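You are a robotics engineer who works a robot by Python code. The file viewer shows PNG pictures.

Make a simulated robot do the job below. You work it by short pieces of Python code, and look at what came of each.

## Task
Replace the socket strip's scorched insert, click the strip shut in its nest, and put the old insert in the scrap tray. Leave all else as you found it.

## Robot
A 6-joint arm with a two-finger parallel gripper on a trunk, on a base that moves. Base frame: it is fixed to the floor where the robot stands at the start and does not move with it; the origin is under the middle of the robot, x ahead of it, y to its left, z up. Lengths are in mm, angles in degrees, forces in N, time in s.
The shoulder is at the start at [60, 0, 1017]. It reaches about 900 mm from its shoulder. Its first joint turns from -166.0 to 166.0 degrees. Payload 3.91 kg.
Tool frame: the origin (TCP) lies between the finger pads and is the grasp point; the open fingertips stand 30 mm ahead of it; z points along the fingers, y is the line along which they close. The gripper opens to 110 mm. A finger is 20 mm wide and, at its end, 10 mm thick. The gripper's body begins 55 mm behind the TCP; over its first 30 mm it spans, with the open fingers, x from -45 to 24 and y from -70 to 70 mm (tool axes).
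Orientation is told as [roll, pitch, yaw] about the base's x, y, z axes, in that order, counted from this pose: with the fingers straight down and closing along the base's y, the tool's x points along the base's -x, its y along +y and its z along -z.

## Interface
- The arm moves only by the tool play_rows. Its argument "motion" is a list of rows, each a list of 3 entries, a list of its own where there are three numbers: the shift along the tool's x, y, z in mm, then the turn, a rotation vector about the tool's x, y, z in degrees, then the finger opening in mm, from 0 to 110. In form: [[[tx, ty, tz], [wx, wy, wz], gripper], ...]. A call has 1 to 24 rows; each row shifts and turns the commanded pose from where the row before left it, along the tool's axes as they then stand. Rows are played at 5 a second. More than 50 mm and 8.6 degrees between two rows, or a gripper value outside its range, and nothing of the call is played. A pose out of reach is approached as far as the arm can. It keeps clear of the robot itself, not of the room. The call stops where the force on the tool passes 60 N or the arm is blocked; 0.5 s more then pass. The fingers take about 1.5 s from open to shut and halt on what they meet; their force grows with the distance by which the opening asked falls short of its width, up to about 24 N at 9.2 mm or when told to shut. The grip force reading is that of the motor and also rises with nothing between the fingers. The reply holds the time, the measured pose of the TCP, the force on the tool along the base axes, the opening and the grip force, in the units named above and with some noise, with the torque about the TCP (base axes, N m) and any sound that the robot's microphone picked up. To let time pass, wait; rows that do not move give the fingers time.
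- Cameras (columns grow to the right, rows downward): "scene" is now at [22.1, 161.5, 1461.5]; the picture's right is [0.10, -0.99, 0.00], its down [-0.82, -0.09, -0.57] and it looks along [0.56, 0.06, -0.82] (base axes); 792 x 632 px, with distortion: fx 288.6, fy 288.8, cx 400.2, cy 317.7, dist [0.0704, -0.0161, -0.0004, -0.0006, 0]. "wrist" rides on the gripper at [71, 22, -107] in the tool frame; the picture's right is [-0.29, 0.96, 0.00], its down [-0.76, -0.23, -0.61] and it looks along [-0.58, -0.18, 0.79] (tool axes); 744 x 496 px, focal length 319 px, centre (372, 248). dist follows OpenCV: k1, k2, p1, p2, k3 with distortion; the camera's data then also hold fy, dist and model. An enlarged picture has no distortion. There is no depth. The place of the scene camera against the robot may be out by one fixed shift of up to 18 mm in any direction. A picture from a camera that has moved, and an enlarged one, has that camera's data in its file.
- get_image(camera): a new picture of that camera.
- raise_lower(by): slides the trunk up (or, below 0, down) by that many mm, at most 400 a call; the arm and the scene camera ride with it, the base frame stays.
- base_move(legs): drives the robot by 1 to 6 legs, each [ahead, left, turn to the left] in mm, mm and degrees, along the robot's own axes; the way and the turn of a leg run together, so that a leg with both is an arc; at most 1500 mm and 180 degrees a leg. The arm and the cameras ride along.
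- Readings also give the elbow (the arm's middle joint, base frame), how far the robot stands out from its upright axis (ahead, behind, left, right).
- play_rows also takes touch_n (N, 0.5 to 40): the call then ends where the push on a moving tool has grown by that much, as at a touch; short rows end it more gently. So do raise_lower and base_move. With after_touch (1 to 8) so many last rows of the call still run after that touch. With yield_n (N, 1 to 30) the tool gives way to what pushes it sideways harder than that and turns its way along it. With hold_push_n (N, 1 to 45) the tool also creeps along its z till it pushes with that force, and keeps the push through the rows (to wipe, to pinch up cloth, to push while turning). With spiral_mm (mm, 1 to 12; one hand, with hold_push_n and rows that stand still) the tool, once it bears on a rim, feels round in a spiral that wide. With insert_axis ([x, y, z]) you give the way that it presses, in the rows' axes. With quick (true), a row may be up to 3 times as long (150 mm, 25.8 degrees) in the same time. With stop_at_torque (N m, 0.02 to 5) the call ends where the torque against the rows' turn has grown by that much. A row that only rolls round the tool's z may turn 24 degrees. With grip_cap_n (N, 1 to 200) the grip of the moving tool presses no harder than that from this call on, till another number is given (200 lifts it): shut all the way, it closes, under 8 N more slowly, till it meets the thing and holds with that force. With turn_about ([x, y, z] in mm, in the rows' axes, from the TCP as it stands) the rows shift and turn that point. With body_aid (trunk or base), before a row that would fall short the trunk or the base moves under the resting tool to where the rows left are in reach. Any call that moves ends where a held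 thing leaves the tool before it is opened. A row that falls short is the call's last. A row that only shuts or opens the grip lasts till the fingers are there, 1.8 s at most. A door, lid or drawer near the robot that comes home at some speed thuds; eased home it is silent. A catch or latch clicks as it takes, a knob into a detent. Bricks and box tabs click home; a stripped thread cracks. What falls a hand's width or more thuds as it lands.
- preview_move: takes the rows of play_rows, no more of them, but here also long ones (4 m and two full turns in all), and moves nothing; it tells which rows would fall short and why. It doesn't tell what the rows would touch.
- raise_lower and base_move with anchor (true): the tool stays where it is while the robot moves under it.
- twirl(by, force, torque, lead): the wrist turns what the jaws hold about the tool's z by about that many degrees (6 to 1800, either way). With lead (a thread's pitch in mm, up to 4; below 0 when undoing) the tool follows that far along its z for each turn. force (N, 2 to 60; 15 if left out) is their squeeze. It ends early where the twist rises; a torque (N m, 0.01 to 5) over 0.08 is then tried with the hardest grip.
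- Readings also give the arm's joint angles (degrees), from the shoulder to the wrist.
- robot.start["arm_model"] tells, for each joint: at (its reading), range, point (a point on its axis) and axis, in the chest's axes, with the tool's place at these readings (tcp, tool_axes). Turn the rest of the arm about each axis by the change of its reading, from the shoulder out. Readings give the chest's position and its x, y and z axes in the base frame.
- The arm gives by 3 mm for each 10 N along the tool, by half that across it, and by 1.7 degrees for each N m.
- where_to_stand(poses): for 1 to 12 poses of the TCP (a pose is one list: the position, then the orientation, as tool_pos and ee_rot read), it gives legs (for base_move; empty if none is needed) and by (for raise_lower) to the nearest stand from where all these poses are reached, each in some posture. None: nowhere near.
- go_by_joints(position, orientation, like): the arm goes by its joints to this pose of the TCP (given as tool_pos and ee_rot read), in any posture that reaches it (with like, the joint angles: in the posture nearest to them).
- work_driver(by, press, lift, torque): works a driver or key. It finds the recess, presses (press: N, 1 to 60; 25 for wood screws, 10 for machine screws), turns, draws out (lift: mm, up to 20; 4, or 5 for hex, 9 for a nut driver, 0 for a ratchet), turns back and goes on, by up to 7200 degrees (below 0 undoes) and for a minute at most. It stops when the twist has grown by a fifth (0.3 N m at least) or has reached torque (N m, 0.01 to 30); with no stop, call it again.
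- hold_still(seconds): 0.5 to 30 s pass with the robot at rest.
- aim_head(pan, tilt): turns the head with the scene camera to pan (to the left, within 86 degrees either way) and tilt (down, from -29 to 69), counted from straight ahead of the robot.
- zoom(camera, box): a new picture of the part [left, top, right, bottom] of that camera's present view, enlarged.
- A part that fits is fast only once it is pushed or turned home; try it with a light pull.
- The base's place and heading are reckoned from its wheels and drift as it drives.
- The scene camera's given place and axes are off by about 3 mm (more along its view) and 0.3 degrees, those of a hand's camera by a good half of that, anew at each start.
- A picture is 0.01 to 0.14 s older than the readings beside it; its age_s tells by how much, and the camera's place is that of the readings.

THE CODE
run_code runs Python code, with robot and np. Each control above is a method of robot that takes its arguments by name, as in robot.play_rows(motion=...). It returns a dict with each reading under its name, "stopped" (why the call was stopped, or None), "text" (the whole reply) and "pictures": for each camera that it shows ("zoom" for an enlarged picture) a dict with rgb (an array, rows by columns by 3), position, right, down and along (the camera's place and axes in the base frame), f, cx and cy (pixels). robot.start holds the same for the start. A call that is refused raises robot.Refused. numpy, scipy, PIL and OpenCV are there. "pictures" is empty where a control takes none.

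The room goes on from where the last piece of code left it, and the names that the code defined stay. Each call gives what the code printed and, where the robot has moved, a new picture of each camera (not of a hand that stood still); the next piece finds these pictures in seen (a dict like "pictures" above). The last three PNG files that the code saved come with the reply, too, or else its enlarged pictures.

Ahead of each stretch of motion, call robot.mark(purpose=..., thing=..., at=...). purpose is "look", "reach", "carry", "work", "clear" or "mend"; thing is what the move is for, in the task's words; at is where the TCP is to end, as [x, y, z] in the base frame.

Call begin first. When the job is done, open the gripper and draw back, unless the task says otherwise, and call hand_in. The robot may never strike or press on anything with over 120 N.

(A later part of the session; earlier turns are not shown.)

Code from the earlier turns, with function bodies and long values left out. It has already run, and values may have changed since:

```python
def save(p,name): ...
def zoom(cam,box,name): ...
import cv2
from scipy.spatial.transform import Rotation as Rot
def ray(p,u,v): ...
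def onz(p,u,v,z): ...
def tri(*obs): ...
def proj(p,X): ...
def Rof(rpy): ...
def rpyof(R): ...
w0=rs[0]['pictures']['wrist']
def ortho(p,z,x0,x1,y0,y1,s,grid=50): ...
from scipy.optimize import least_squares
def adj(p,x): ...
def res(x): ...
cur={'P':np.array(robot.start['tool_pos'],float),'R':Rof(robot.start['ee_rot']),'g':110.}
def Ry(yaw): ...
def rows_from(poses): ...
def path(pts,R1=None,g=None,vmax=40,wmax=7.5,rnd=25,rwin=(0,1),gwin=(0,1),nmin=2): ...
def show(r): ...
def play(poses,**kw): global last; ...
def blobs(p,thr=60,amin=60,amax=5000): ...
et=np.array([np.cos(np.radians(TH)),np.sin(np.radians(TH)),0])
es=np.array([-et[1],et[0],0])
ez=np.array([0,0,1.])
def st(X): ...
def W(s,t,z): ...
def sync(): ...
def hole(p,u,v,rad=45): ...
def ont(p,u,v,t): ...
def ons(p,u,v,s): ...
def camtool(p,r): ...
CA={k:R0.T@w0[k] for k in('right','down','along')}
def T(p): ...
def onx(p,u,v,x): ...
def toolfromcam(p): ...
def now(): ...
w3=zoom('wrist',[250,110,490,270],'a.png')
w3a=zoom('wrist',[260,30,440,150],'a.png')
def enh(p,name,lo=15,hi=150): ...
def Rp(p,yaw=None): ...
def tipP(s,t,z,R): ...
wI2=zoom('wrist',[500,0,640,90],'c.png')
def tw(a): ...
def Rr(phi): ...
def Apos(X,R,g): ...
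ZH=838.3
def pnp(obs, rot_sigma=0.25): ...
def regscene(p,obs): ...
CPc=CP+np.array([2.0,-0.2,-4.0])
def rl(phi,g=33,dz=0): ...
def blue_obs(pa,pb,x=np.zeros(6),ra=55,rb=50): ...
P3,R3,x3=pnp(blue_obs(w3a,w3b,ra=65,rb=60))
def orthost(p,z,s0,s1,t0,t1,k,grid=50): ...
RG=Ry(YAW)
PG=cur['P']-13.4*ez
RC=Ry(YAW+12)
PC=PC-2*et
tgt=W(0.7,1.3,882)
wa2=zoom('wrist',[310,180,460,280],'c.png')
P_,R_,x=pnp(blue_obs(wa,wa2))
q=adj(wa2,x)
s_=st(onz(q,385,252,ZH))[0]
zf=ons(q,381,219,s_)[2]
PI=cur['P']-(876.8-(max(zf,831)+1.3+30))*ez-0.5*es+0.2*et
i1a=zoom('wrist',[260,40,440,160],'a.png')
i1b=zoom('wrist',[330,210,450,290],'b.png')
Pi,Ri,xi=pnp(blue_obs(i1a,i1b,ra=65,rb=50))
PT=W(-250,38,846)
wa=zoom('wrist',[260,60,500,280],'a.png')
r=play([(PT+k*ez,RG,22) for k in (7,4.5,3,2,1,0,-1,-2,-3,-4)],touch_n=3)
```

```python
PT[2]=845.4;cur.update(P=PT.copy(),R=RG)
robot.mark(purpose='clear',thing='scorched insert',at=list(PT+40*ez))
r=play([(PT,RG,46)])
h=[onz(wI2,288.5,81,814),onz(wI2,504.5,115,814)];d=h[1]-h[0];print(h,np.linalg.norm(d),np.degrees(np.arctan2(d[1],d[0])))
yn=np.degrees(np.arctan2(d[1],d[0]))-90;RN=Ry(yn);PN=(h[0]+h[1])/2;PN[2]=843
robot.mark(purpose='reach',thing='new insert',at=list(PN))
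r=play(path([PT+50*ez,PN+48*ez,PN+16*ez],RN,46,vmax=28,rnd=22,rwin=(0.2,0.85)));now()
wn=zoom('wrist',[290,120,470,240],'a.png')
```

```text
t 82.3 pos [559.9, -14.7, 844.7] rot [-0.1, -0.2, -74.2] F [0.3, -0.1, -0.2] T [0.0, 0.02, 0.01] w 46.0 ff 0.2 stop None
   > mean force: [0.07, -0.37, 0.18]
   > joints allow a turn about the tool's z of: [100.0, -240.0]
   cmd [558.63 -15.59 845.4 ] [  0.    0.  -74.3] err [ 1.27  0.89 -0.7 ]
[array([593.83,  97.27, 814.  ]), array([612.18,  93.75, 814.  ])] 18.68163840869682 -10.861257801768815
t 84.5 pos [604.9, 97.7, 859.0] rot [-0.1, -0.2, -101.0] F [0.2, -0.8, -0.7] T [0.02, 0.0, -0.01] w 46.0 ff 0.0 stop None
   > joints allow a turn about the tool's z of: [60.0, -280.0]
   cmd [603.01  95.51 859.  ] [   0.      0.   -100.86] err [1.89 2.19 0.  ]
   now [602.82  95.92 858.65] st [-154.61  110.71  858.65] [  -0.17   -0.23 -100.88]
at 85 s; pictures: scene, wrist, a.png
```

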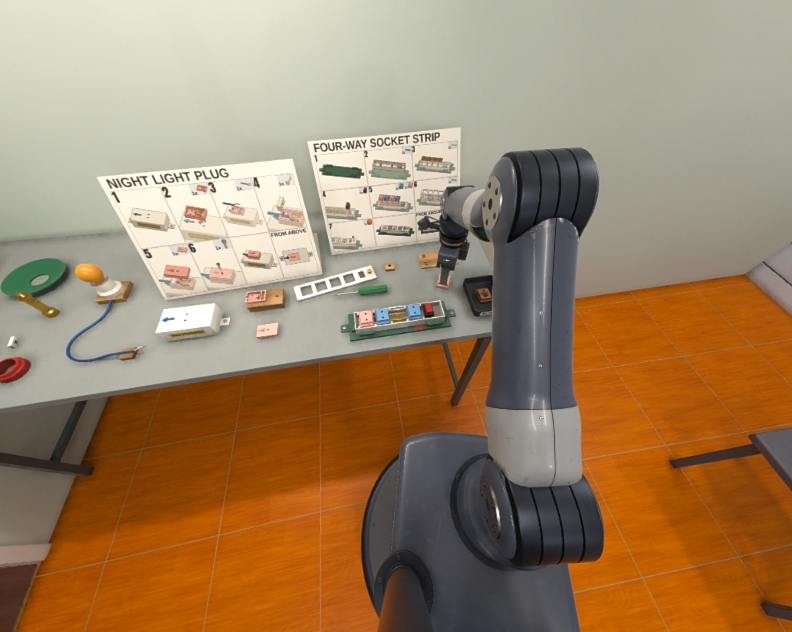

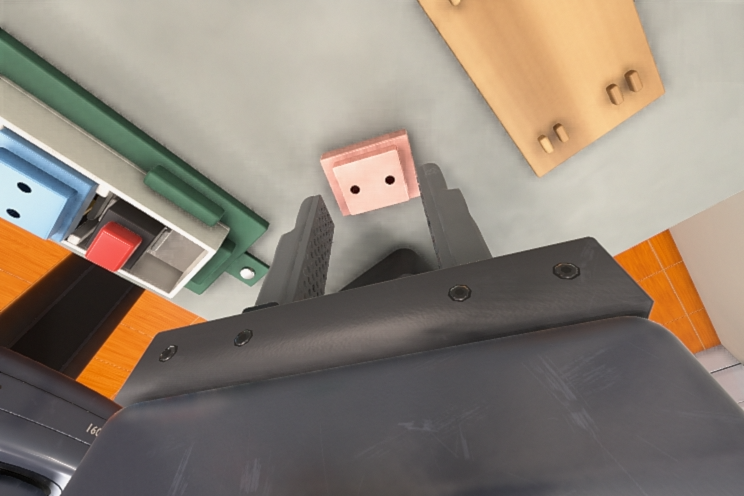

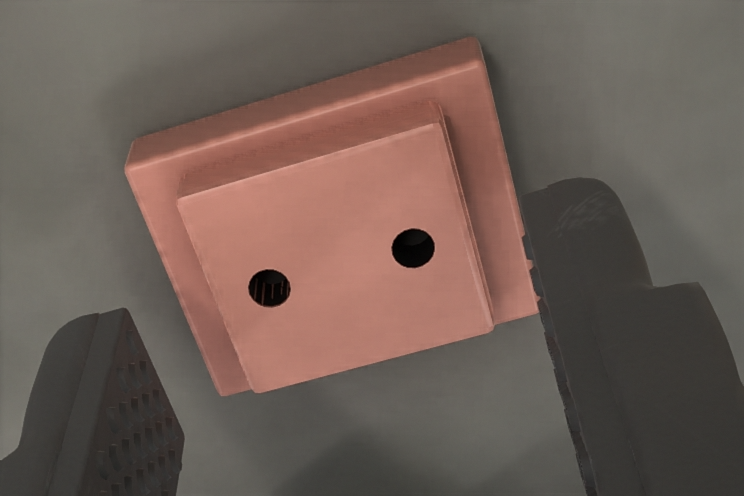

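```python
def Tc(p):
    q=dict(p);q['position']=CPc.copy();q.update(CA);return q
def insert_in_tool(p,uv0,uv1,rad=42):
    q=Tc(p);a=hole(p,*uv0,rad);b=hole(p,*uv1,rad)
    A=onz(q,*a,30)-CPc;B=onz(q,*b,30)-CPc;k=19.03/np.linalg.norm(A-B);d=B-A
    return CPc+k*(A+B)/2,np.degrees(np.arctan2(-d[0],d[1]))
c,ang=insert_in_tool(wn,(269,288),(413,247));print(c,ang)
assert abs(c[0])<5 and abs(c[1])<5 and abs(c[2]-40.5)<2.5
RN=RN@Rot.from_rotvec([0,0,ang],degrees=True).as_matrix()
PN=cur['P']+cur['R']@(c-[0,0,24.7])
r=play(path([PN],RN,42,vmax=6)+[(PN,RN,42)],touch_n=5)
assert not r['stopped']
r=play([(PN,RN,22),(PN,RN,22)])
inew=zoom('wrist',[300,140,460,250],'c.png')
print(insert_in_tool(inew,proj(Tc(inew),[0,-9.5,24.6]),proj(Tc(inew),[0,9.5,24.6]),42))
assert 31<r['grip_width']<35
robot.mark(purpose='carry',thing='new insert',at=list(PI))
r=play(path([PN+72*ez,PI+48*ez,PI+15*ez],RG,22,vmax=36,rnd=32,rwin=(0.15,0.8)));now()
inew=zoom('wrist',[300,140,460,250],'c.png')
cn,an=insert_in_tool(inew,proj(Tc(inew),[0,-9.5,24.6]),proj(Tc(inew),[0,9.5,24.6]),42);print(cn,an)
wa=zoom('wrist',[260,30,440,150],'a.png');wa2=zoom('wrist',[330,205,450,285],'b.png')
P_,R_,x=pnp(blue_obs(wa,wa2));print('cmd-true',st(cur['P'])-st(P_),'insert',st(P_+R_@cn))
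```

```text
[ 1.38  0.27 41.46] -0.010884596489929383
t 85.8 pos [603.9, 98.1, 840.6] rot [0.4, 0.0, -101.0] F [-0.3, 0.1, -0.1] T [0.0, 0.0, 0.02] w 43.1 ff 0.1 stop None
   > joints allow a turn about the tool's z of: [60.0, -280.0]
   cmd [603.54  96.82 842.24] [   0.      0.   -100.85] err [ 0.36  1.28 -1.64]
t 86.5 pos [603.9, 97.6, 840.7] rot [0.4, -0.1, -101.0] F [-1.0, 0.3, 0.0] T [-0.02, 0.01, -0.01] w 32.7 ff 24.0 stop None
   > mean force: [0.3, -0.01, -0.24]
   > joints allow a turn about the tool's z of: [60.0, -280.0]
   cmd [603.54  96.82 842.24] [   0.      0.   -100.85] err [ 0.36  0.78 -1.54]
(array([-0.16,  0.02, 24.22]), np.float64(-0.2551792688914606))
t 89.1 pos [458.0, 215.6, 882.1] rot [0.2, -0.2, -74.3] F [0.4, -0.1, -0.6] T [0.0, -0.01, 0.03] w 32.7 ff 24.2 stop None
   > joints allow a turn about the tool's z of: [70.0, -270.0]
   cmd [455.79 215.4  882.92] [  0.    0.  -74.3] err [ 2.21  0.2  -0.82]
   now [456.16 214.46 882.1 ] st [ -0.8   1.6 882.1] [  0.09  -0.19 -74.11]
[-0.24 -0.   24.34] -0.22936085168677617
   pnp [-1.38  1.47 -0.75 -0.13 -0.03 -0.25] rms 0.09415256076684797 TCP st [ -1.19   0.56 877.53] [  0.09  -0.32 -74.36]
cmd-true [1.39 0.94 5.39] insert [ -1.57   0.59 853.19]
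at 89 s; pictures: scene, wrist, c.png, a.png, b.png
```

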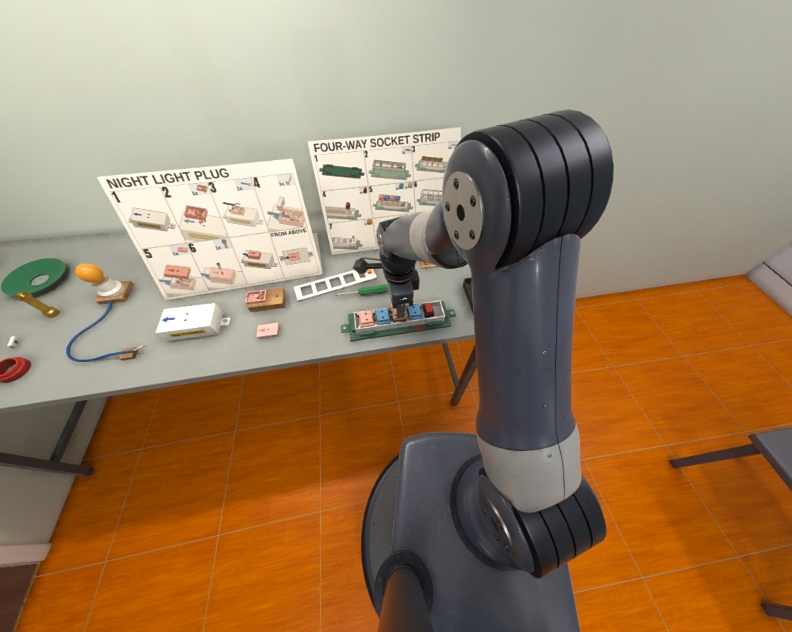

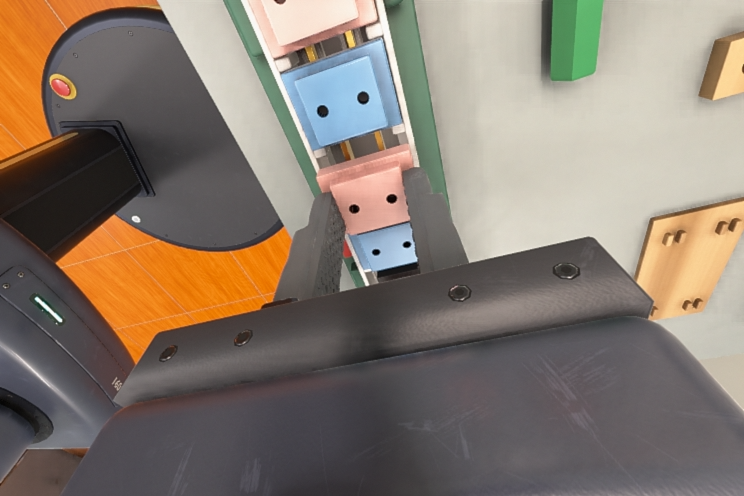

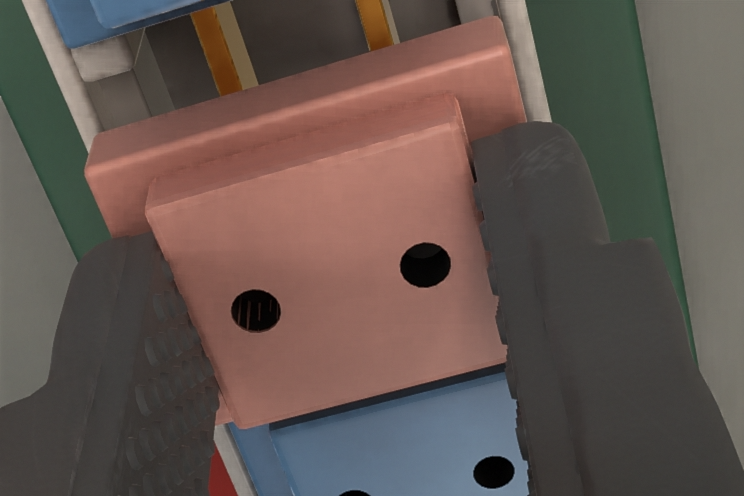

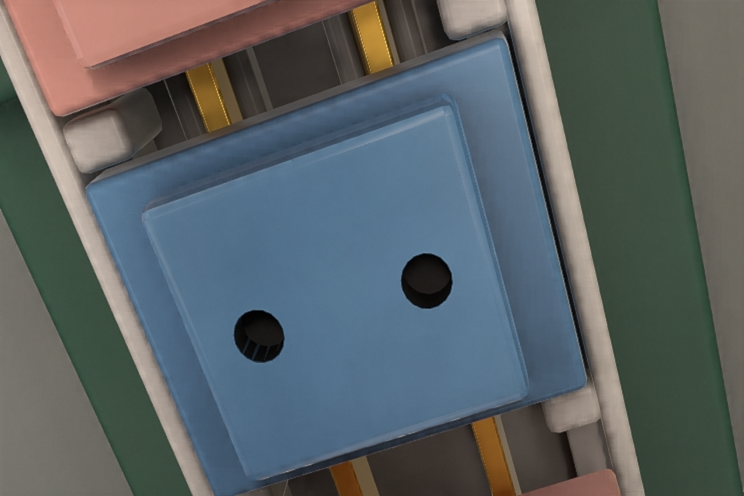

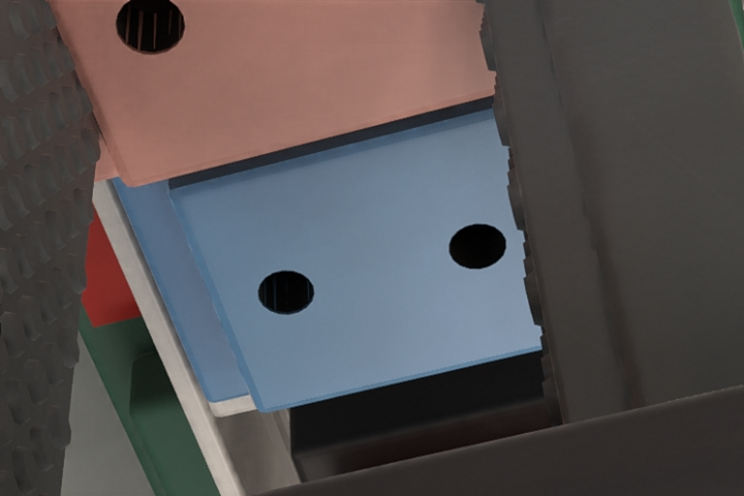

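```python
def meas(ra=58,rb=40):
    a=zoom('wrist',[260,35,440,155],'a.png');b=zoom('wrist',[330,208,450,288],'b.png')
    P_,R_,x=pnp(blue_obs(a,b,np.array([-1.2,1.0,-0.5,-0.13,-0.04,-0.25]),ra+15,rb+10))
    P_,R_,x=pnp(blue_obs(a,b,x,ra,rb));return P_,R_,x,a,b
P=cur['P']+1.45*es-0.25*et
r=play([(P-k*ez,RG,22) for k in (1.5,3.5,5,5)])
P_,R_,x,_,_=meas();e=st(P_+R_@cn);print('insert',e)
P=cur['P']-(e[0]+0.1)*es-(e[1]-0.3)*et;h=e[2]-ZH
assert abs(e[0])<1.2 and abs(e[1])<1.2
r=play([(P-k*ez,RG,22) for k in np.r_[0.5,1.2,np.arange(2,h+1.6,1.0)]],touch_n=5)
P_,R_,x,_,_=meas();e=st(P_+R_@cn);print('insert',e)
wa=zoom('wrist',[280,110,480,260],'a.png');sa=zoom('scene',[372,296,424,338],'b.png')
```

```text
t 90.1 pos [456.6, 216.7, 875.2] rot [0.2, -0.2, -74.3] F [0.6, -0.6, -0.1] T [0.0, -0.01, -0.02] w 32.7 ff 24.1 stop None
   > joints allow a turn about the tool's z of: [70.0, -270.0]
   cmd [455.16 216.73 877.92] [  0.    0.  -74.3] err [ 1.44 -0.03 -2.72]
   pnp [-0.5   0.64  0.68 -0.15 -0.05 -0.19] rms 0.10726779771974451 TCP st [  1.08   0.79 872.  ] [  0.12  -0.29 -74.37]
   pnp [-0.5   0.64  0.68 -0.15 -0.05 -0.19] rms 0.10607151869643577 TCP st [  1.08   0.79 872.  ] [  0.12  -0.29 -74.37]
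insert [  0.71   0.83 847.66]
t 92.6 pos [455.7, 215.5, 866.3] rot [0.3, -0.2, -74.3] F [-0.4, 1.4, 1.7] T [0.03, -0.06, 0.0] w 32.7 ff 23.7 stop None
   > joints allow a turn about the tool's z of: [70.0, -270.0]
   cmd [454.86 215.8  867.92] [  0.    0.  -74.3] err [ 0.84 -0.3  -1.62]
   pnp [-0.53  1.78 -0.64 -0.18 -0.04 -0.23] rms 0.10920687559652012 TCP st [ -0.12  -0.67 862.81] [  0.2   -0.25 -74.43]
   pnp [-0.52  1.78 -0.64 -0.18 -0.04 -0.23] rms 0.1081727522018015 TCP st [ -0.12  -0.67 862.81] [  0.2   -0.25 -74.43]
insert [ -0.47  -0.59 838.47]
at 93 s; pictures: scene, wrist, a.png, b.png
```

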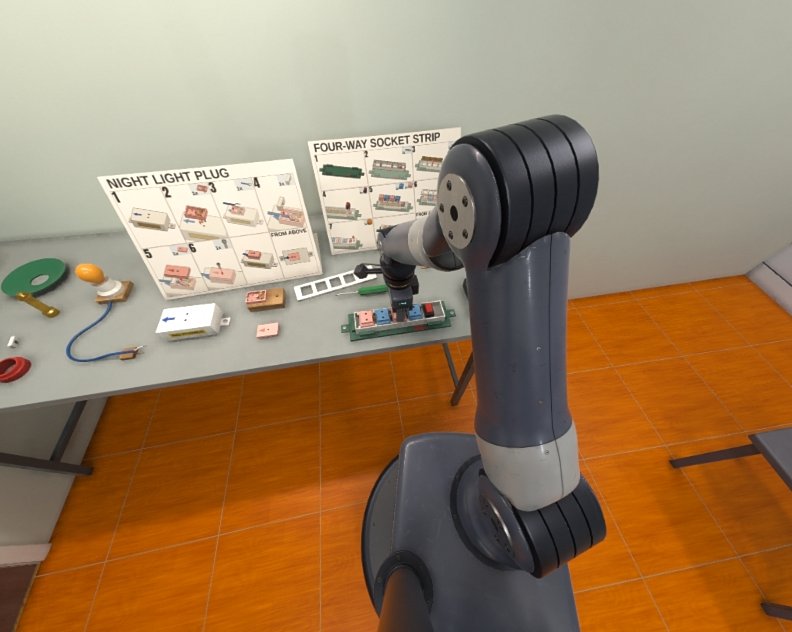

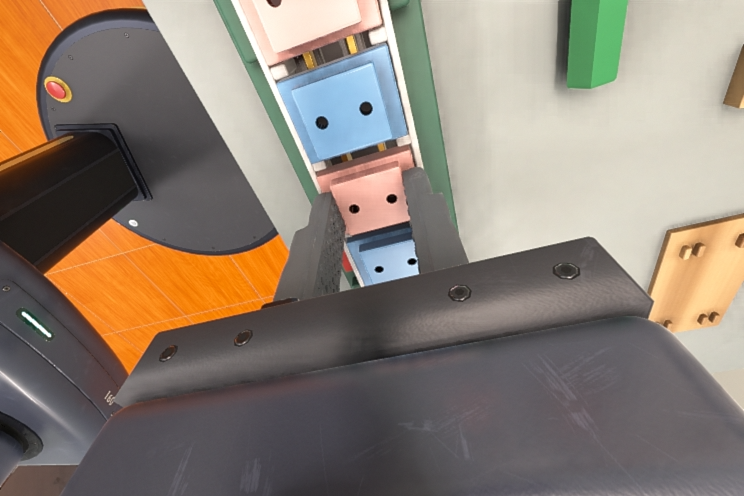

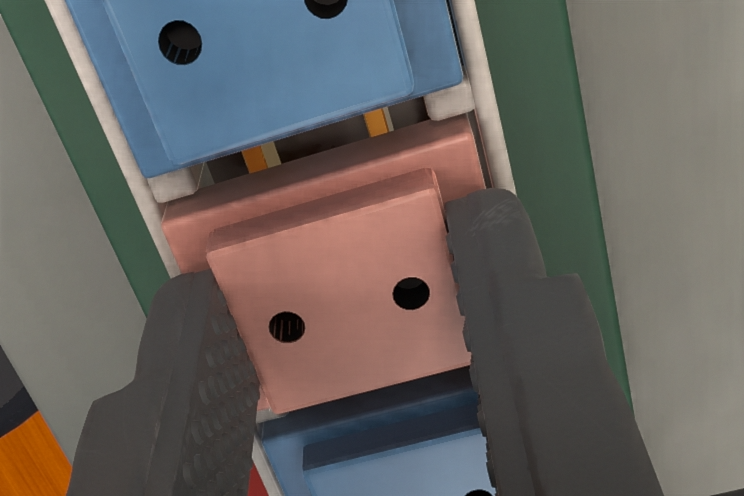

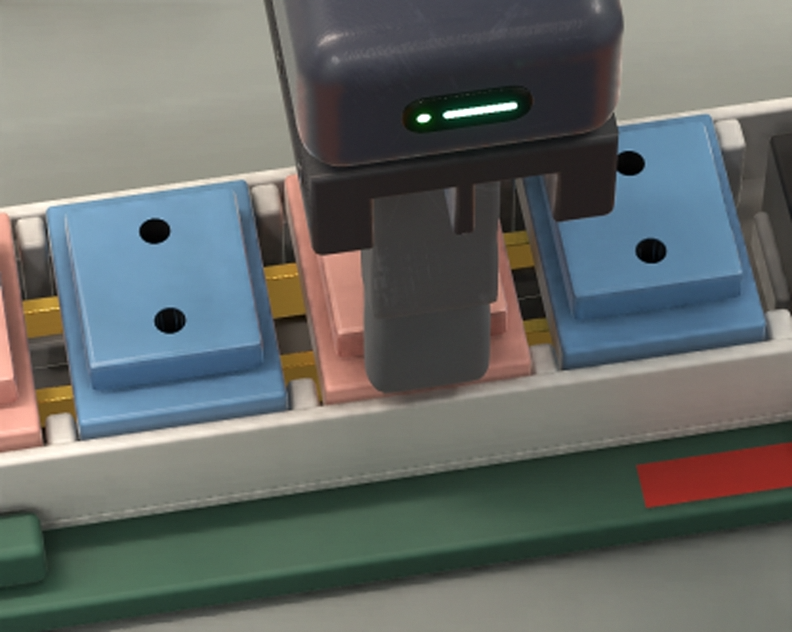

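```python
P=cur['P']+0.3*es+0.4*et
robot.mark(purpose='work',thing='new insert',at=list(P))
r=play([(P-k*ez,RG,22) for k in (0,1,2,2,2)])
robot.mark(purpose='clear',thing='new insert',at=list(P+45*ez))
r=play([(P,RG,22),(P,RG,44)]+[(P+k*ez,RG,g) for k,g in ((4,44),(12,44),(25,50),(38,58),(45,63))])
wa=zoom('wrist',[250,0,430,120],'a.png');wa2=zoom('wrist',[300,120,480,240],'b.png');wa3=zoom('wrist',[220,0,560,290],'c.png')
P_,R_,x=pnp(blue_obs(wa,wa2,ra=50,rb=40))
for p,s in((wa,84),(wa,42),(wa2,0),(wa2,-42)):
    for t in(-9.5,9.5):
        q=adj(p,x);uv=proj(q,W(s,t,ZH))
        if uv[1]>25: print(s,t,st(onz(q,*hole(p,*uv,36),ZH)))
```

```text
t 93.6 pos [455.8, 215.7, 866.2] rot [0.3, -0.1, -74.2] F [1.1, 0.8, 3.6] T [-0.02, -0.03, 0.01] w 32.7 ff 24.3 stop None
   > mean force: [-0.12, -0.22, 4.19]
   > joints allow a turn about the tool's z of: [70.0, -270.0]
   cmd [455.17 216.2  865.92] [  0.    0.  -74.3] err [ 0.63 -0.5   0.28]
t 95.5 pos [455.8, 216.9, 911.0] rot [0.1, -0.2, -74.2] F [-0.1, -0.4, 0.6] T [0.0, -0.01, -0.01] w 63.0 ff 0.0 stop None
   > joints allow a turn about the tool's z of: [70.0, -270.0]
   cmd [455.17 216.2  912.92] [  0.    0.  -74.3] err [ 0.63  0.7  -1.92]
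   pnp [-1.8   1.62 -0.44 -0.1  -0.02 -0.31] rms 0.08859423038651493 TCP st [  0.38   0.49 908.01] [  0.17  -0.48 -74.37]
42 -9.5 [ 42.01  -9.52 838.3 ]
42 9.5 [ 41.98   9.51 838.3 ]
0 -9.5 [ -0.31  -9.8  838.3 ]
0 9.5 [ -0.32   9.22 838.3 ]
-42 -9.5 [-41.99  -9.49 838.3 ]
-42 9.5 [-42.     9.53 838.3 ]
at 96 s; pictures: scene, wrist, a.png, b.png, c.png
```

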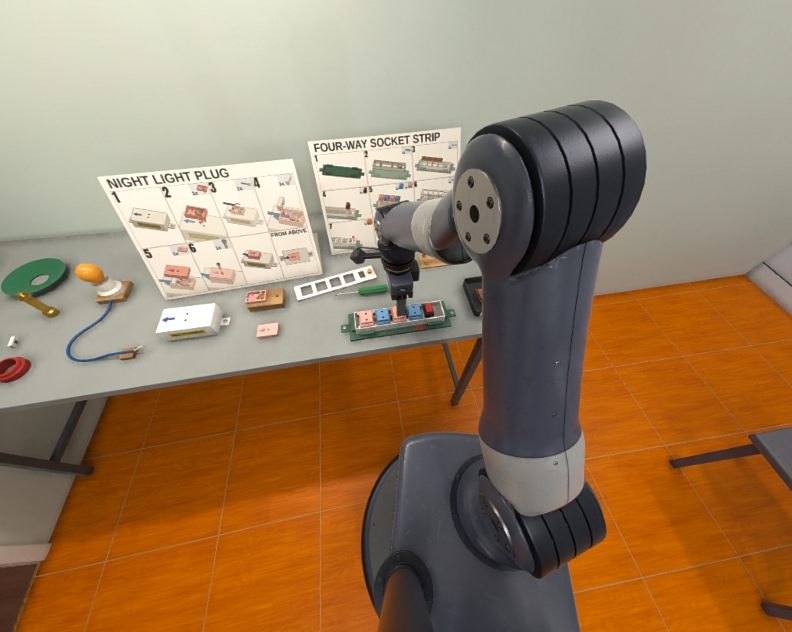

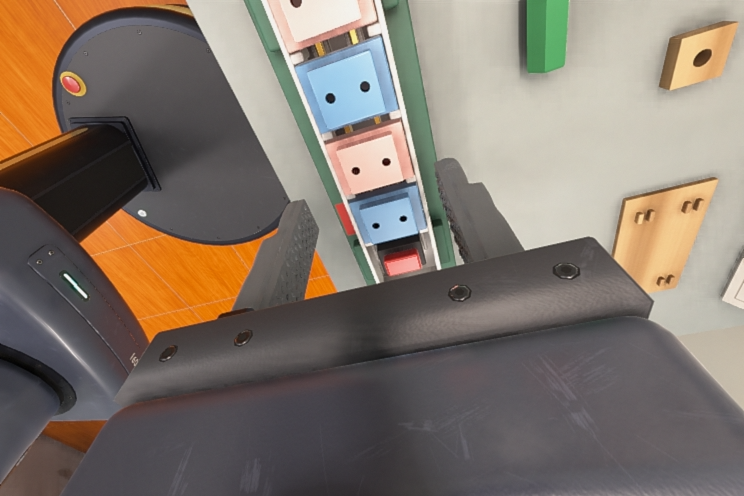

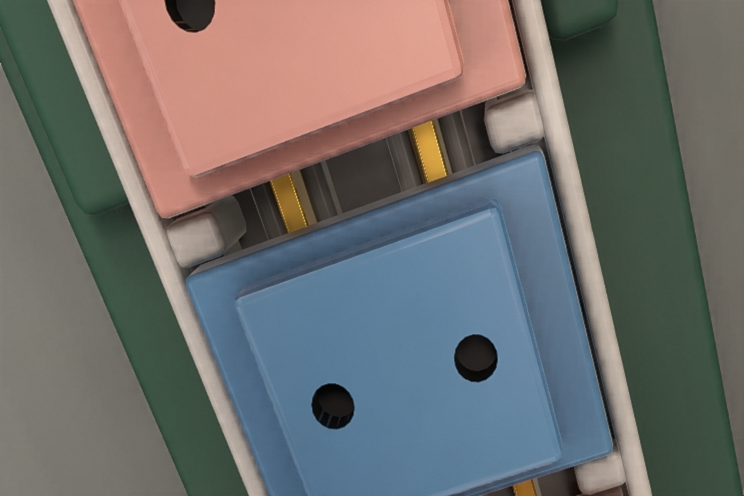

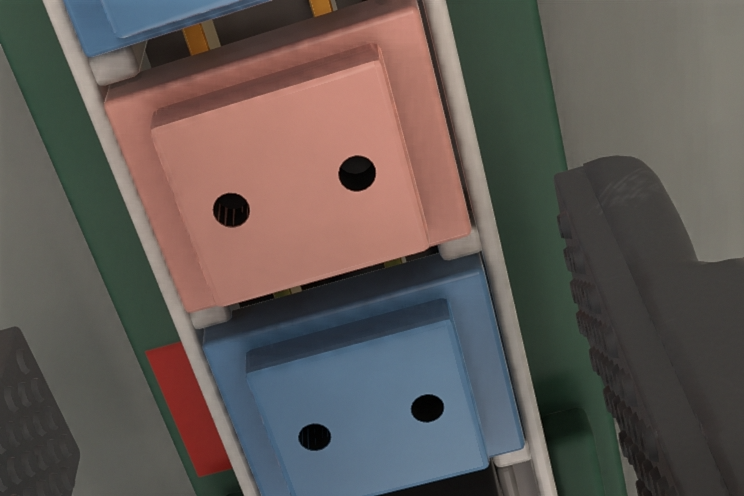

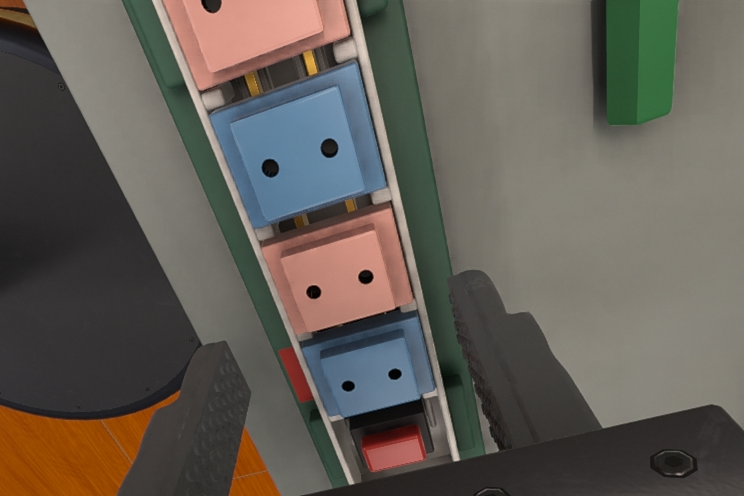

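```python
q=adj(wa,x);print([st(onz(q,u,v,ZH)) for u,v in[(190,7),(191,178),(462,76)]])
robot.mark(purpose='reach',thing="socket strip's cover",at=list(PC))
r=play(path([PC+66*ez,PC+14*ez],RC,63,vmax=36,rnd=35,rwin=(0,0.75)))
wa=zoom('wrist',[260,30,440,150],'a.png');wa2=zoom('wrist',[310,140,460,290],'b.png')
```

```text
[array([ 83.91,  -9.52, 838.3 ]), array([ 69.58, -16.16, 838.3 ]), array([ 69.55,  16.75, 838.3 ])]
t 97.9 pos [569.4, 412.0, 848.2] rot [0.0, -0.4, -62.4] F [0.1, 0.0, 0.0] T [-0.01, -0.03, 0.0] w 63.0 ff 0.0 stop None
   > joints allow a turn about the tool's z of: [70.0, -270.0]
   cmd [569.53 411.28 847.8 ] [  0.    0.  -62.3] err [-0.13  0.72  0.4 ]
at 98 s; pictures: scene, wrist, a.png, b.png
```

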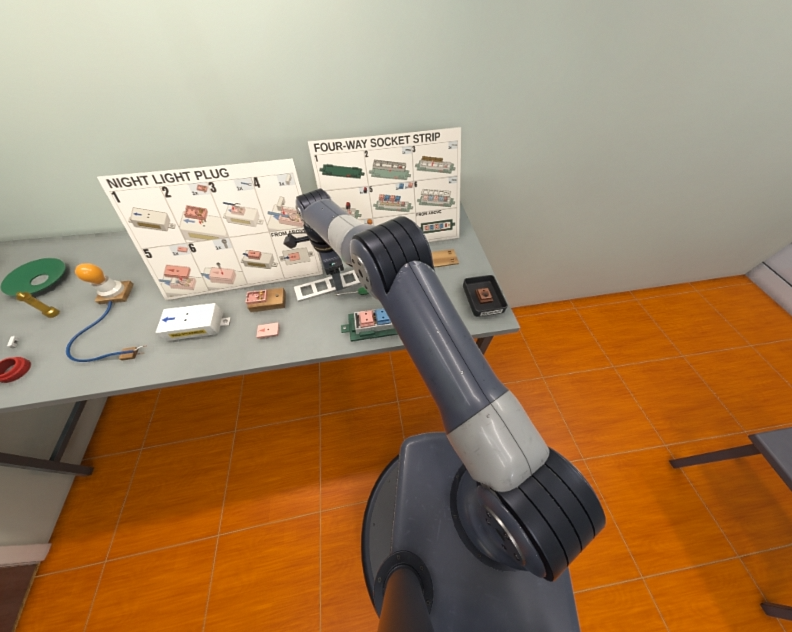

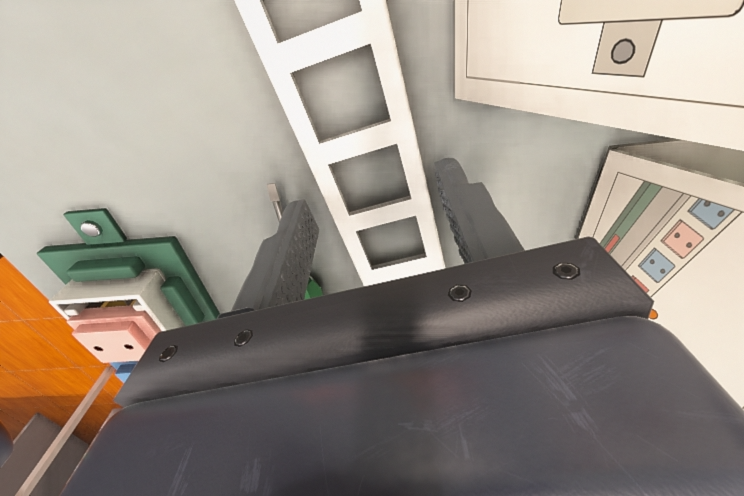

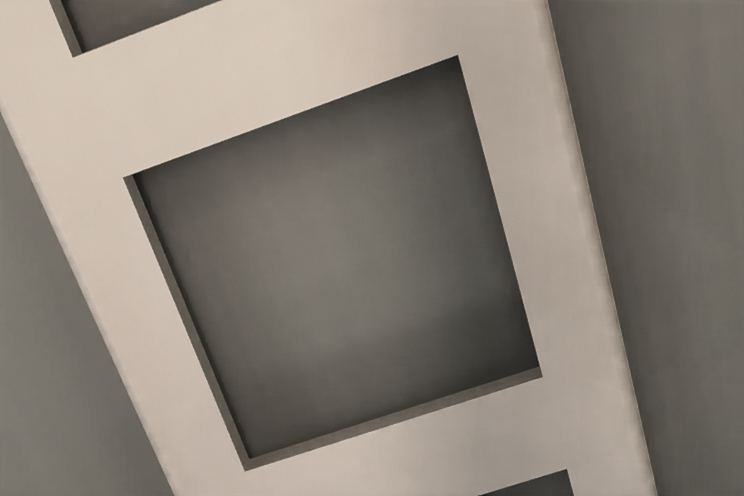

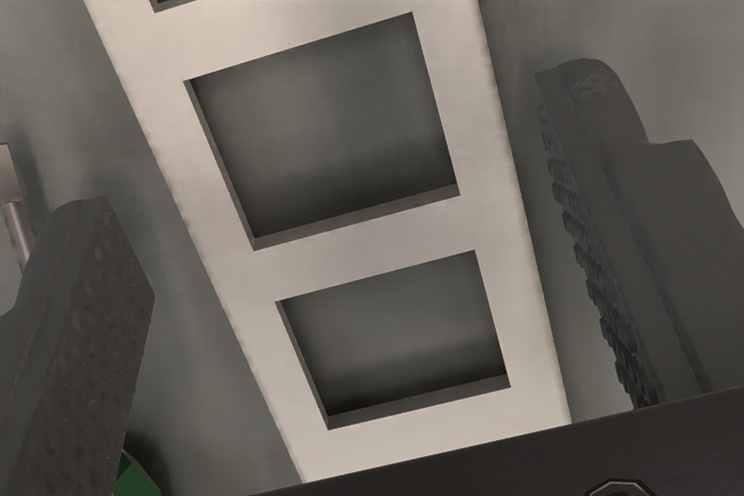

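```python
def corner(p,u,v,win=9):
    g=cv2.GaussianBlur(p['rgb'].min(2).astype(np.float32),(0,0),0.8)
    u0,v0=int(u),int(v);sub=g[max(v0-25,0):v0+25,max(u0-25,0):u0+25];hi=np.percentile(sub,75)
    g=np.clip(g,hi*0.6,hi*0.95)
    c=np.array([[[u,v]]],np.float32)
    for w_ in(win+8,win): c=cv2.cornerSubPix(g,c,(w_,w_),(-1,-1),(3,40,0.01))
    return tuple(c[0,0])
def cover_in_tool(pa,pb,x0):
    pts=[(pa,42+a,b) for a in(-15.65,15.65) for b in(-17.7,17.7)]+[(pa,84-15.65,-17.7)]+[(pb,a,b) for a in(15.65,-15.65,-26.35,-57.65) for b in(-17.7,17.7)]
    def X(x,a,b): return x[:3]+Rot.from_rotvec(x[3:],degrees=True).apply([a,b,0])
    x=np.array(x0,float)
    for it in range(2):
        obs=[]
        for p,a,b in pts:
            uv=proj(Tc(p),X(x,a,b));full=proj(Tc(w0),X(x,a,b))
            if 20<uv[0]<724 and 20<uv[1]<476 and full[1]<284-(full[0]-365)*0.21-3: obs.append((p,a,b,corner(p,*uv)))
        s=least_squares(lambda x:np.concatenate([proj(Tc(p),X(x,a,b))-uv for p,a,b,uv in obs]),x,loss='soft_l1');x=s.x
    print('   cover in tool',x,len(obs),'max res',np.abs(s.fun).max());return x
xc=cover_in_tool(wa,wa2,[4.2,0,39,0,0,0])
assert abs(xc[0]-4)<3 and abs(xc[1])<2.5 and abs(xc[2]-39)<2.5
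P=cur['P']+RC@(xc[:3]-[3.0,0,24.8])
r=play(path([P],RC,60,vmax=6)+[(P,RC,60)],touch_n=5)
assert not r['stopped']
r=play([(P,RC,42),(P,RC,42)])
assert 52<r['grip_width']<55
wa=zoom('wrist',[255,30,450,160],'a.png');wa2=zoom('wrist',[310,140,460,290],'b.png');xc=cover_in_tool(wa,wa2,[3,0,24.8,0,0,0])
tgt=PG+(4.2-xc[0])*es+0.5*es+0.2*et+20*ez
robot.mark(purpose='carry',thing="socket strip's cover",at=list(tgt-20*ez))
r=play(path([P+68*ez,tgt+22*ez,tgt],RG,42,vmax=32,rnd=30,rwin=(0.2,0.8)));now()
wa=zoom('wrist',[255,30,450,160],'a.png');wa2=zoom('wrist',[310,140,460,290],'b.png');xc=cover_in_tool(wa,wa2,xc)
sa=zoom('scene',[340,270,460,360],'c.png')
```

```text
cover in tool [ 4.02  0.52 39.08  0.41  0.6  -0.27] 12 max res 0.6366851303096723
t 99.0 pos [570.7, 414.0, 832.5] rot [-0.1, -0.4, -62.4] F [-0.5, 0.3, -1.0] T [-0.01, -0.01, -0.01] w 60.1 ff 0.1 stop None
   > joints allow a turn about the tool's z of: [70.0, -270.0]
   cmd [569.51 412.43 833.52] [  0.    0.  -62.3] err [ 1.19  1.57 -1.02]
t 100.0 pos [570.7, 413.8, 832.5] rot [-0.1, -0.4, -62.4] F [0.4, 0.2, 0.4] T [-0.03, 0.02, 0.02] w 53.5 ff 24.2 stop None
   > mean force: [-0.19, 0.17, 0.21]
   > joints allow a turn about the tool's z of: [70.0, -270.0]
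   cmd [569.51 412.43 833.52] [  0.    0.  -62.3] err [ 1.19  1.37 -1.02]
   cover in tool [ 2.92 -0.02 23.59  0.21  0.58  0.18] 10 max res 0.5960644698182023
t 103.0 pos [457.5, 214.5, 885.5] rot [0.2, -0.2, -74.1] F [-0.9, -0.5, -0.6] T [-0.02, -0.01, -0.03] w 53.5 ff 23.7 stop None
   > joints allow a turn about the tool's z of: [70.0, -270.0]
   cmd [456.16 212.99 886.6 ] [  0.    0.  -74.3] err [ 1.34  1.51 -1.1 ]
   now [456.54 214.12 886.09] st [ -1.24   1.88 886.09] [  0.15  -0.28 -74.09]
   cover in tool [ 2.91 -0.01 23.63  0.22  0.5   0.15] 10 max res 0.535858455584048
at 103 s; pictures: scene, wrist, a.png, b.png, c.png
```

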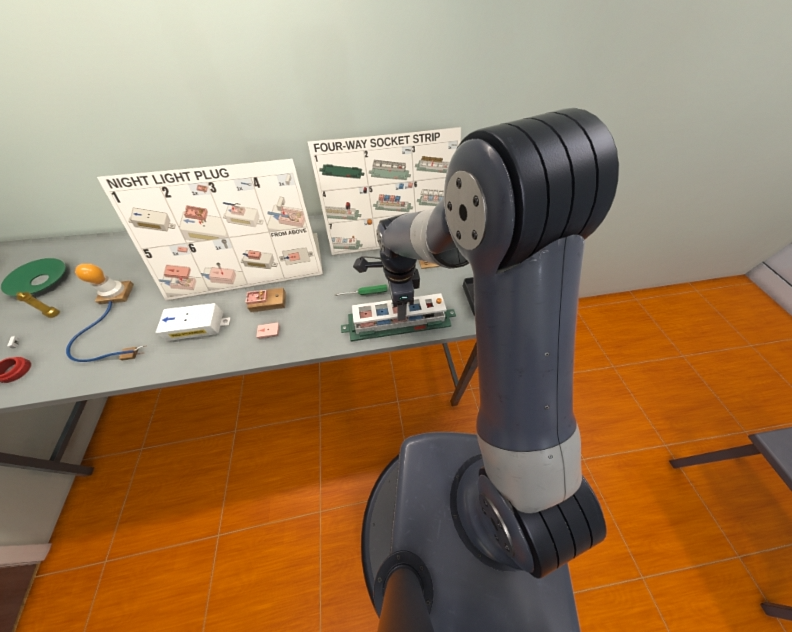

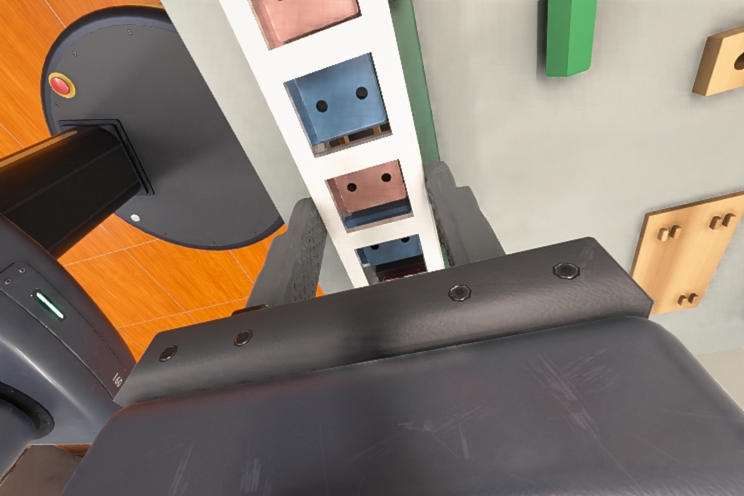

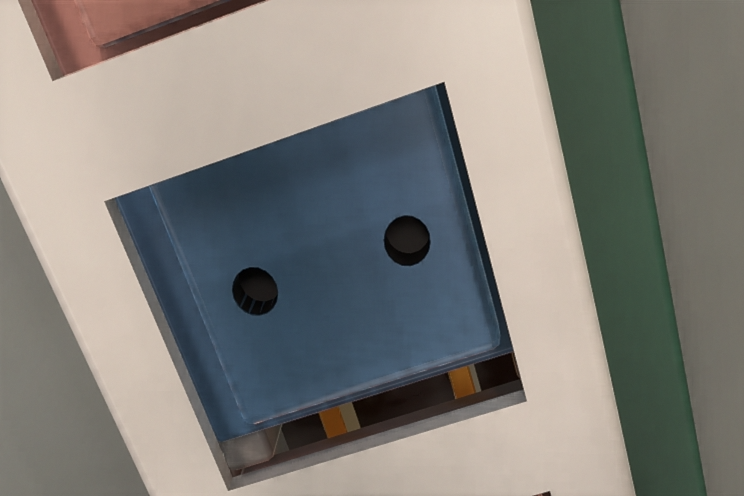

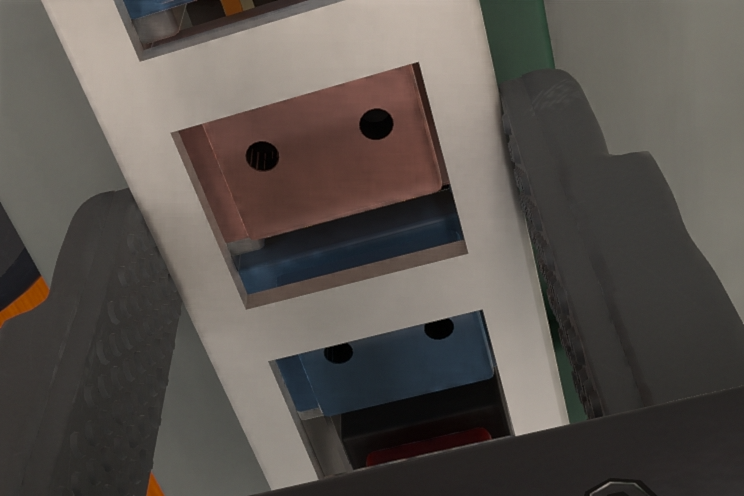

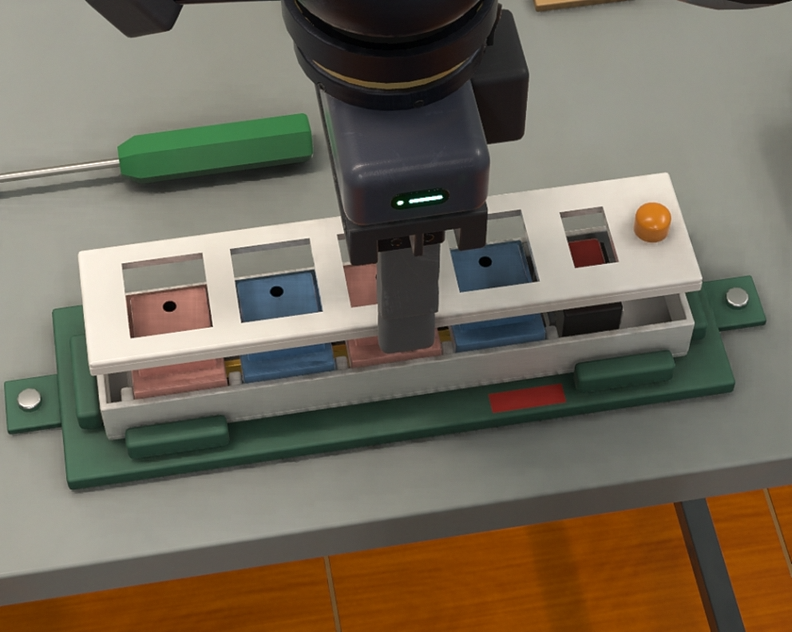

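```python
def rel(P_,R_,xc):
    Rc_=R_@Rot.from_rotvec(xc[3:],degrees=True).as_matrix();c=st(P_+R_@xc[:3]);ax_=Rc_[:,0]
    yaw=np.degrees(np.arctan2(-(ax_@et),ax_@es));pit=np.degrees(np.arcsin(ax_[2]));rol=np.degrees(np.arcsin(Rc_[2,1]))
    print('   cover at',c,'yaw %.2f pitch %.2f roll %.2f'%(yaw,pit,rol));return c,yaw
print('home reference');xh=cover_in_tool(w3a,w3,[5.9,0,22,0,0,0]);rel(P3,R3,xh)
def meas2(x=np.array([-1.2,1.0,-0.5,-0.13,-0.04,-0.25])):
    global xc
    a=zoom('wrist',[255,30,450,160],'a.png');b=zoom('wrist',[310,140,460,290],'b.png');xc=cover_in_tool(a,b,xc)
    for ra,rb in((55,36),(44,30)):
        ob=[(p,*hole(p,*proj(adj(p,x),W(s,t+dt,ZH)),rr),W(s,t+dt,ZH)) for p,s,dt,rr in((a,42,0,ra),(b,-0.31,-0.29,rb)) for t in(-9.51,9.51)]
        P_,R_,x=pnp(ob,0.1)
    return rel(P_,R_,xc)
c,yw=meas2()
```

```text
home reference
   cover in tool [ 6.1   0.02 21.85  0.29  0.41  0.24] 9 max res 0.6125861598502524
   cover at [  0.01  -0.06 836.11] yaw -0.15 pitch 0.07 roll -0.25
   cover in tool [ 2.91 -0.02 23.63  0.23  0.5   0.15] 10 max res 0.5258952282364362
   pnp [-1.11  0.49 -0.45 -0.02 -0.01 -0.15] rms 0.18366925764255113 TCP st [ -2.47   0.97 881.68] [  0.16  -0.31 -74.24]
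   pnp [-1.11  0.49 -0.45 -0.02 -0.01 -0.15] rms 0.18425906708045098 TCP st [ -2.47   0.98 881.69] [  0.16  -0.31 -74.24]
   cover at [  0.32   1.02 858.04] yaw -0.09 pitch 0.20 roll -0.07
at 103 s; pictures: a.png, b.png
```

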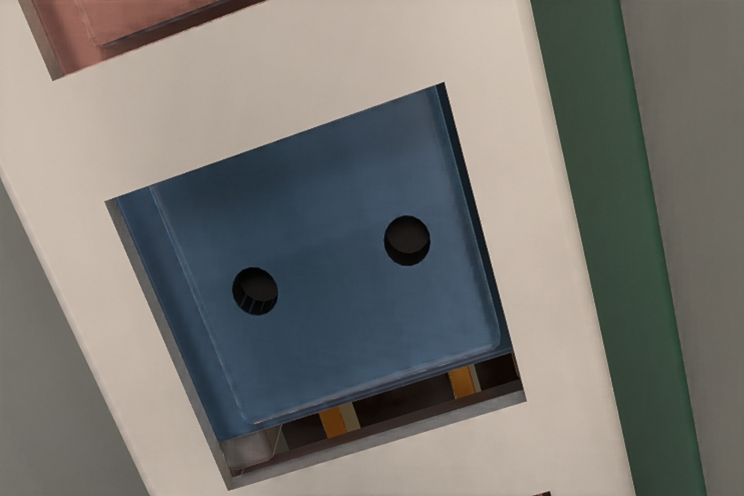

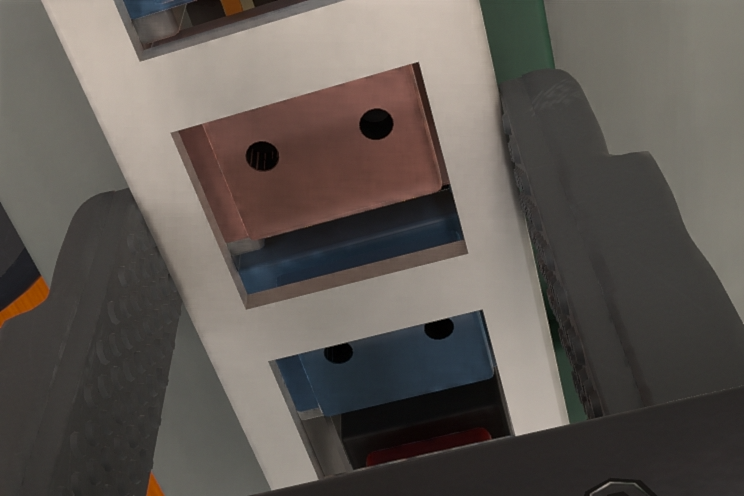

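```python
P=cur['P']-0.35*es-0.75*et
r=play([(P-k*ez,RG,42) for k in (2,5,8,10,11,11)]);c,yw=meas2()
```

```text
t 104.3 pos [455.0, 211.2, 874.0] rot [0.2, -0.2, -74.1] F [0.3, -1.1, 0.5] T [-0.01, -0.04, 0.0] w 53.5 ff 24.0 stop None
   > joints allow a turn about the tool's z of: [70.0, -270.0]
   cmd [455.53 212.45 875.6 ] [  0.    0.  -74.3] err [-0.53 -1.25 -1.6 ]
   cover in tool [ 2.92 -0.02 23.63  0.2   0.5   0.15] 10 max res 0.6310215373949859
   pnp [-0.25  0.79 -0.4  -0.04 -0.02 -0.19] rms 0.236405341479644 TCP st [ -3.65  -1.35 869.91] [  0.16  -0.28 -74.22]
   pnp [-0.25  0.79 -0.4  -0.04 -0.02 -0.19] rms 0.23683990221425621 TCP st [ -3.65  -1.35 869.91] [  0.16  -0.28 -74.22]
   cover at [ -0.85  -1.31 846.27] yaw -0.07 pitch 0.22 roll -0.05
at 104 s; pictures: scene, wrist, a.png, b.png
```

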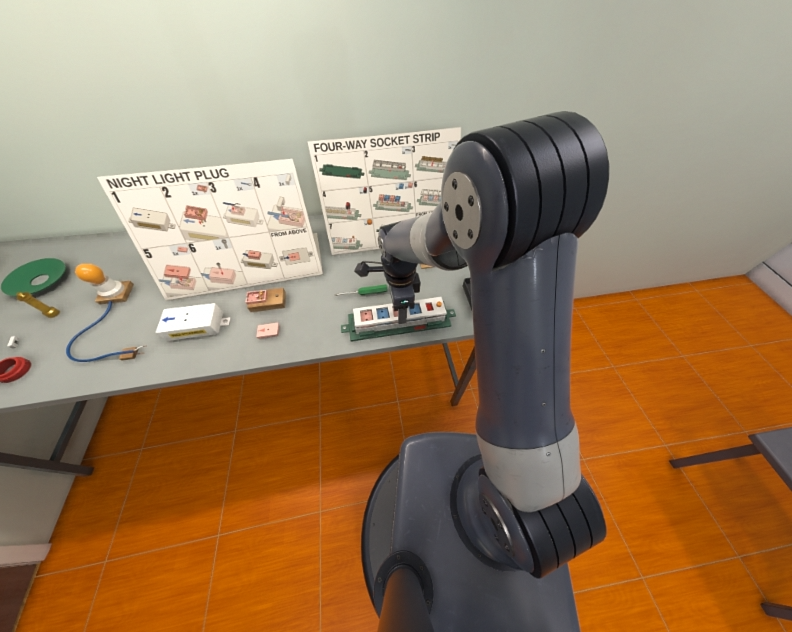

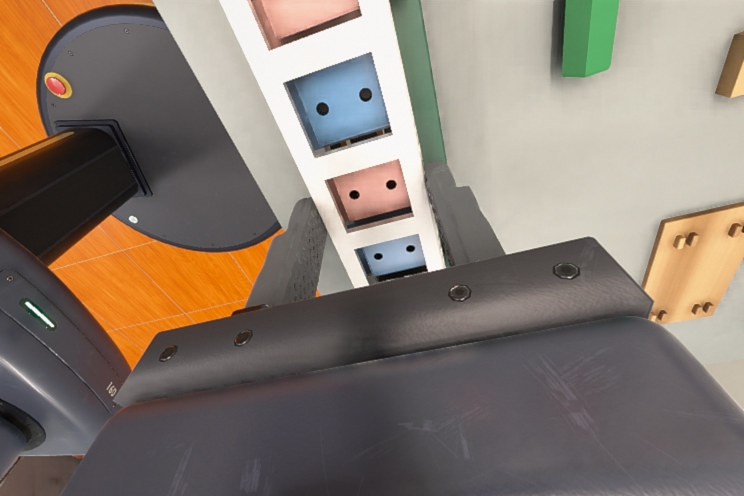

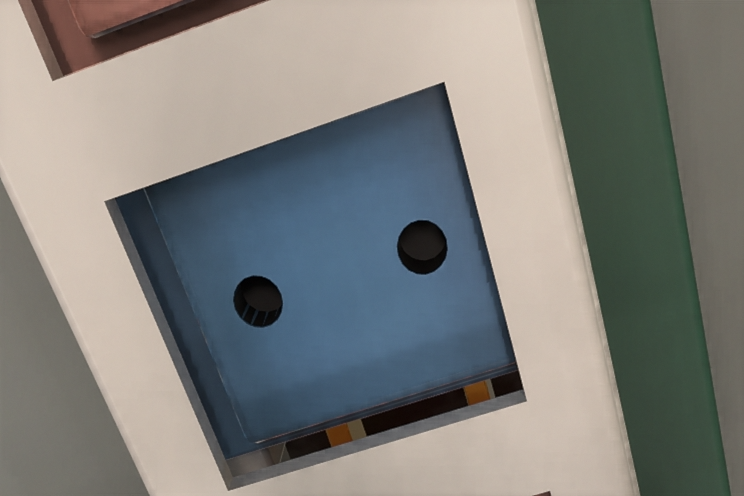

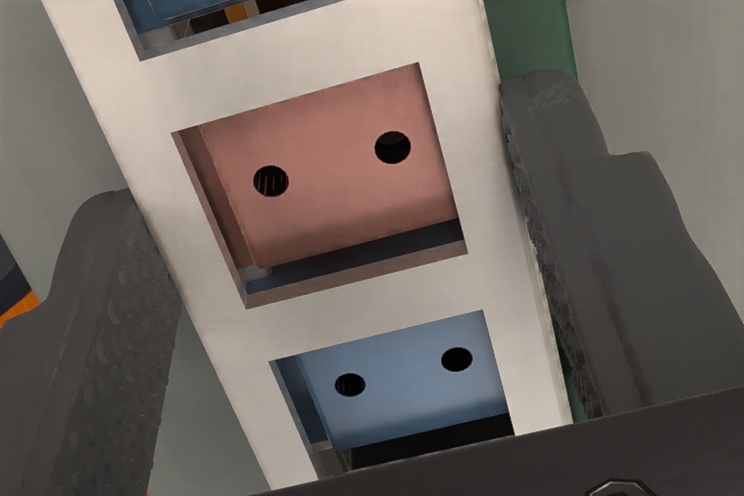

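```python
P=cur['P']+0.55*es+0.75*et
r=play([(P-k*ez,RG,42) for k in (0.3,1,2,3,4,4)],touch_n=4);c,yw=meas2()
```

```text
t 105.7 pos [457.7, 213.5, 870.6] rot [0.2, -0.2, -74.1] F [-0.4, 0.1, -1.1] T [0.02, -0.01, 0.01] w 53.5 ff 24.0 stop None
   > joints allow a turn about the tool's z of: [70.0, -270.0]
   cmd [456.1  213.18 871.6 ] [  0.    0.  -74.3] err [ 1.6   0.32 -1.  ]
   cover in tool [ 2.91 -0.02 23.64  0.24  0.52  0.15] 10 max res 0.4763407671590585
   pnp [-0.39  3.08  0.13 -0.04 -0.02 -0.19] rms 0.22167495871665277 TCP st [ -3.38   0.37 866.51] [  0.23  -0.29 -74.22]
   pnp [-0.39  3.08  0.13 -0.04 -0.02 -0.19] rms 0.221136107398429 TCP st [ -3.38   0.37 866.51] [  0.23  -0.29 -74.22]
   cover at [ -0.58   0.44 842.85] yaw -0.07 pitch 0.23 roll -0.02
at 106 s; pictures: scene, wrist, a.png, b.png
```

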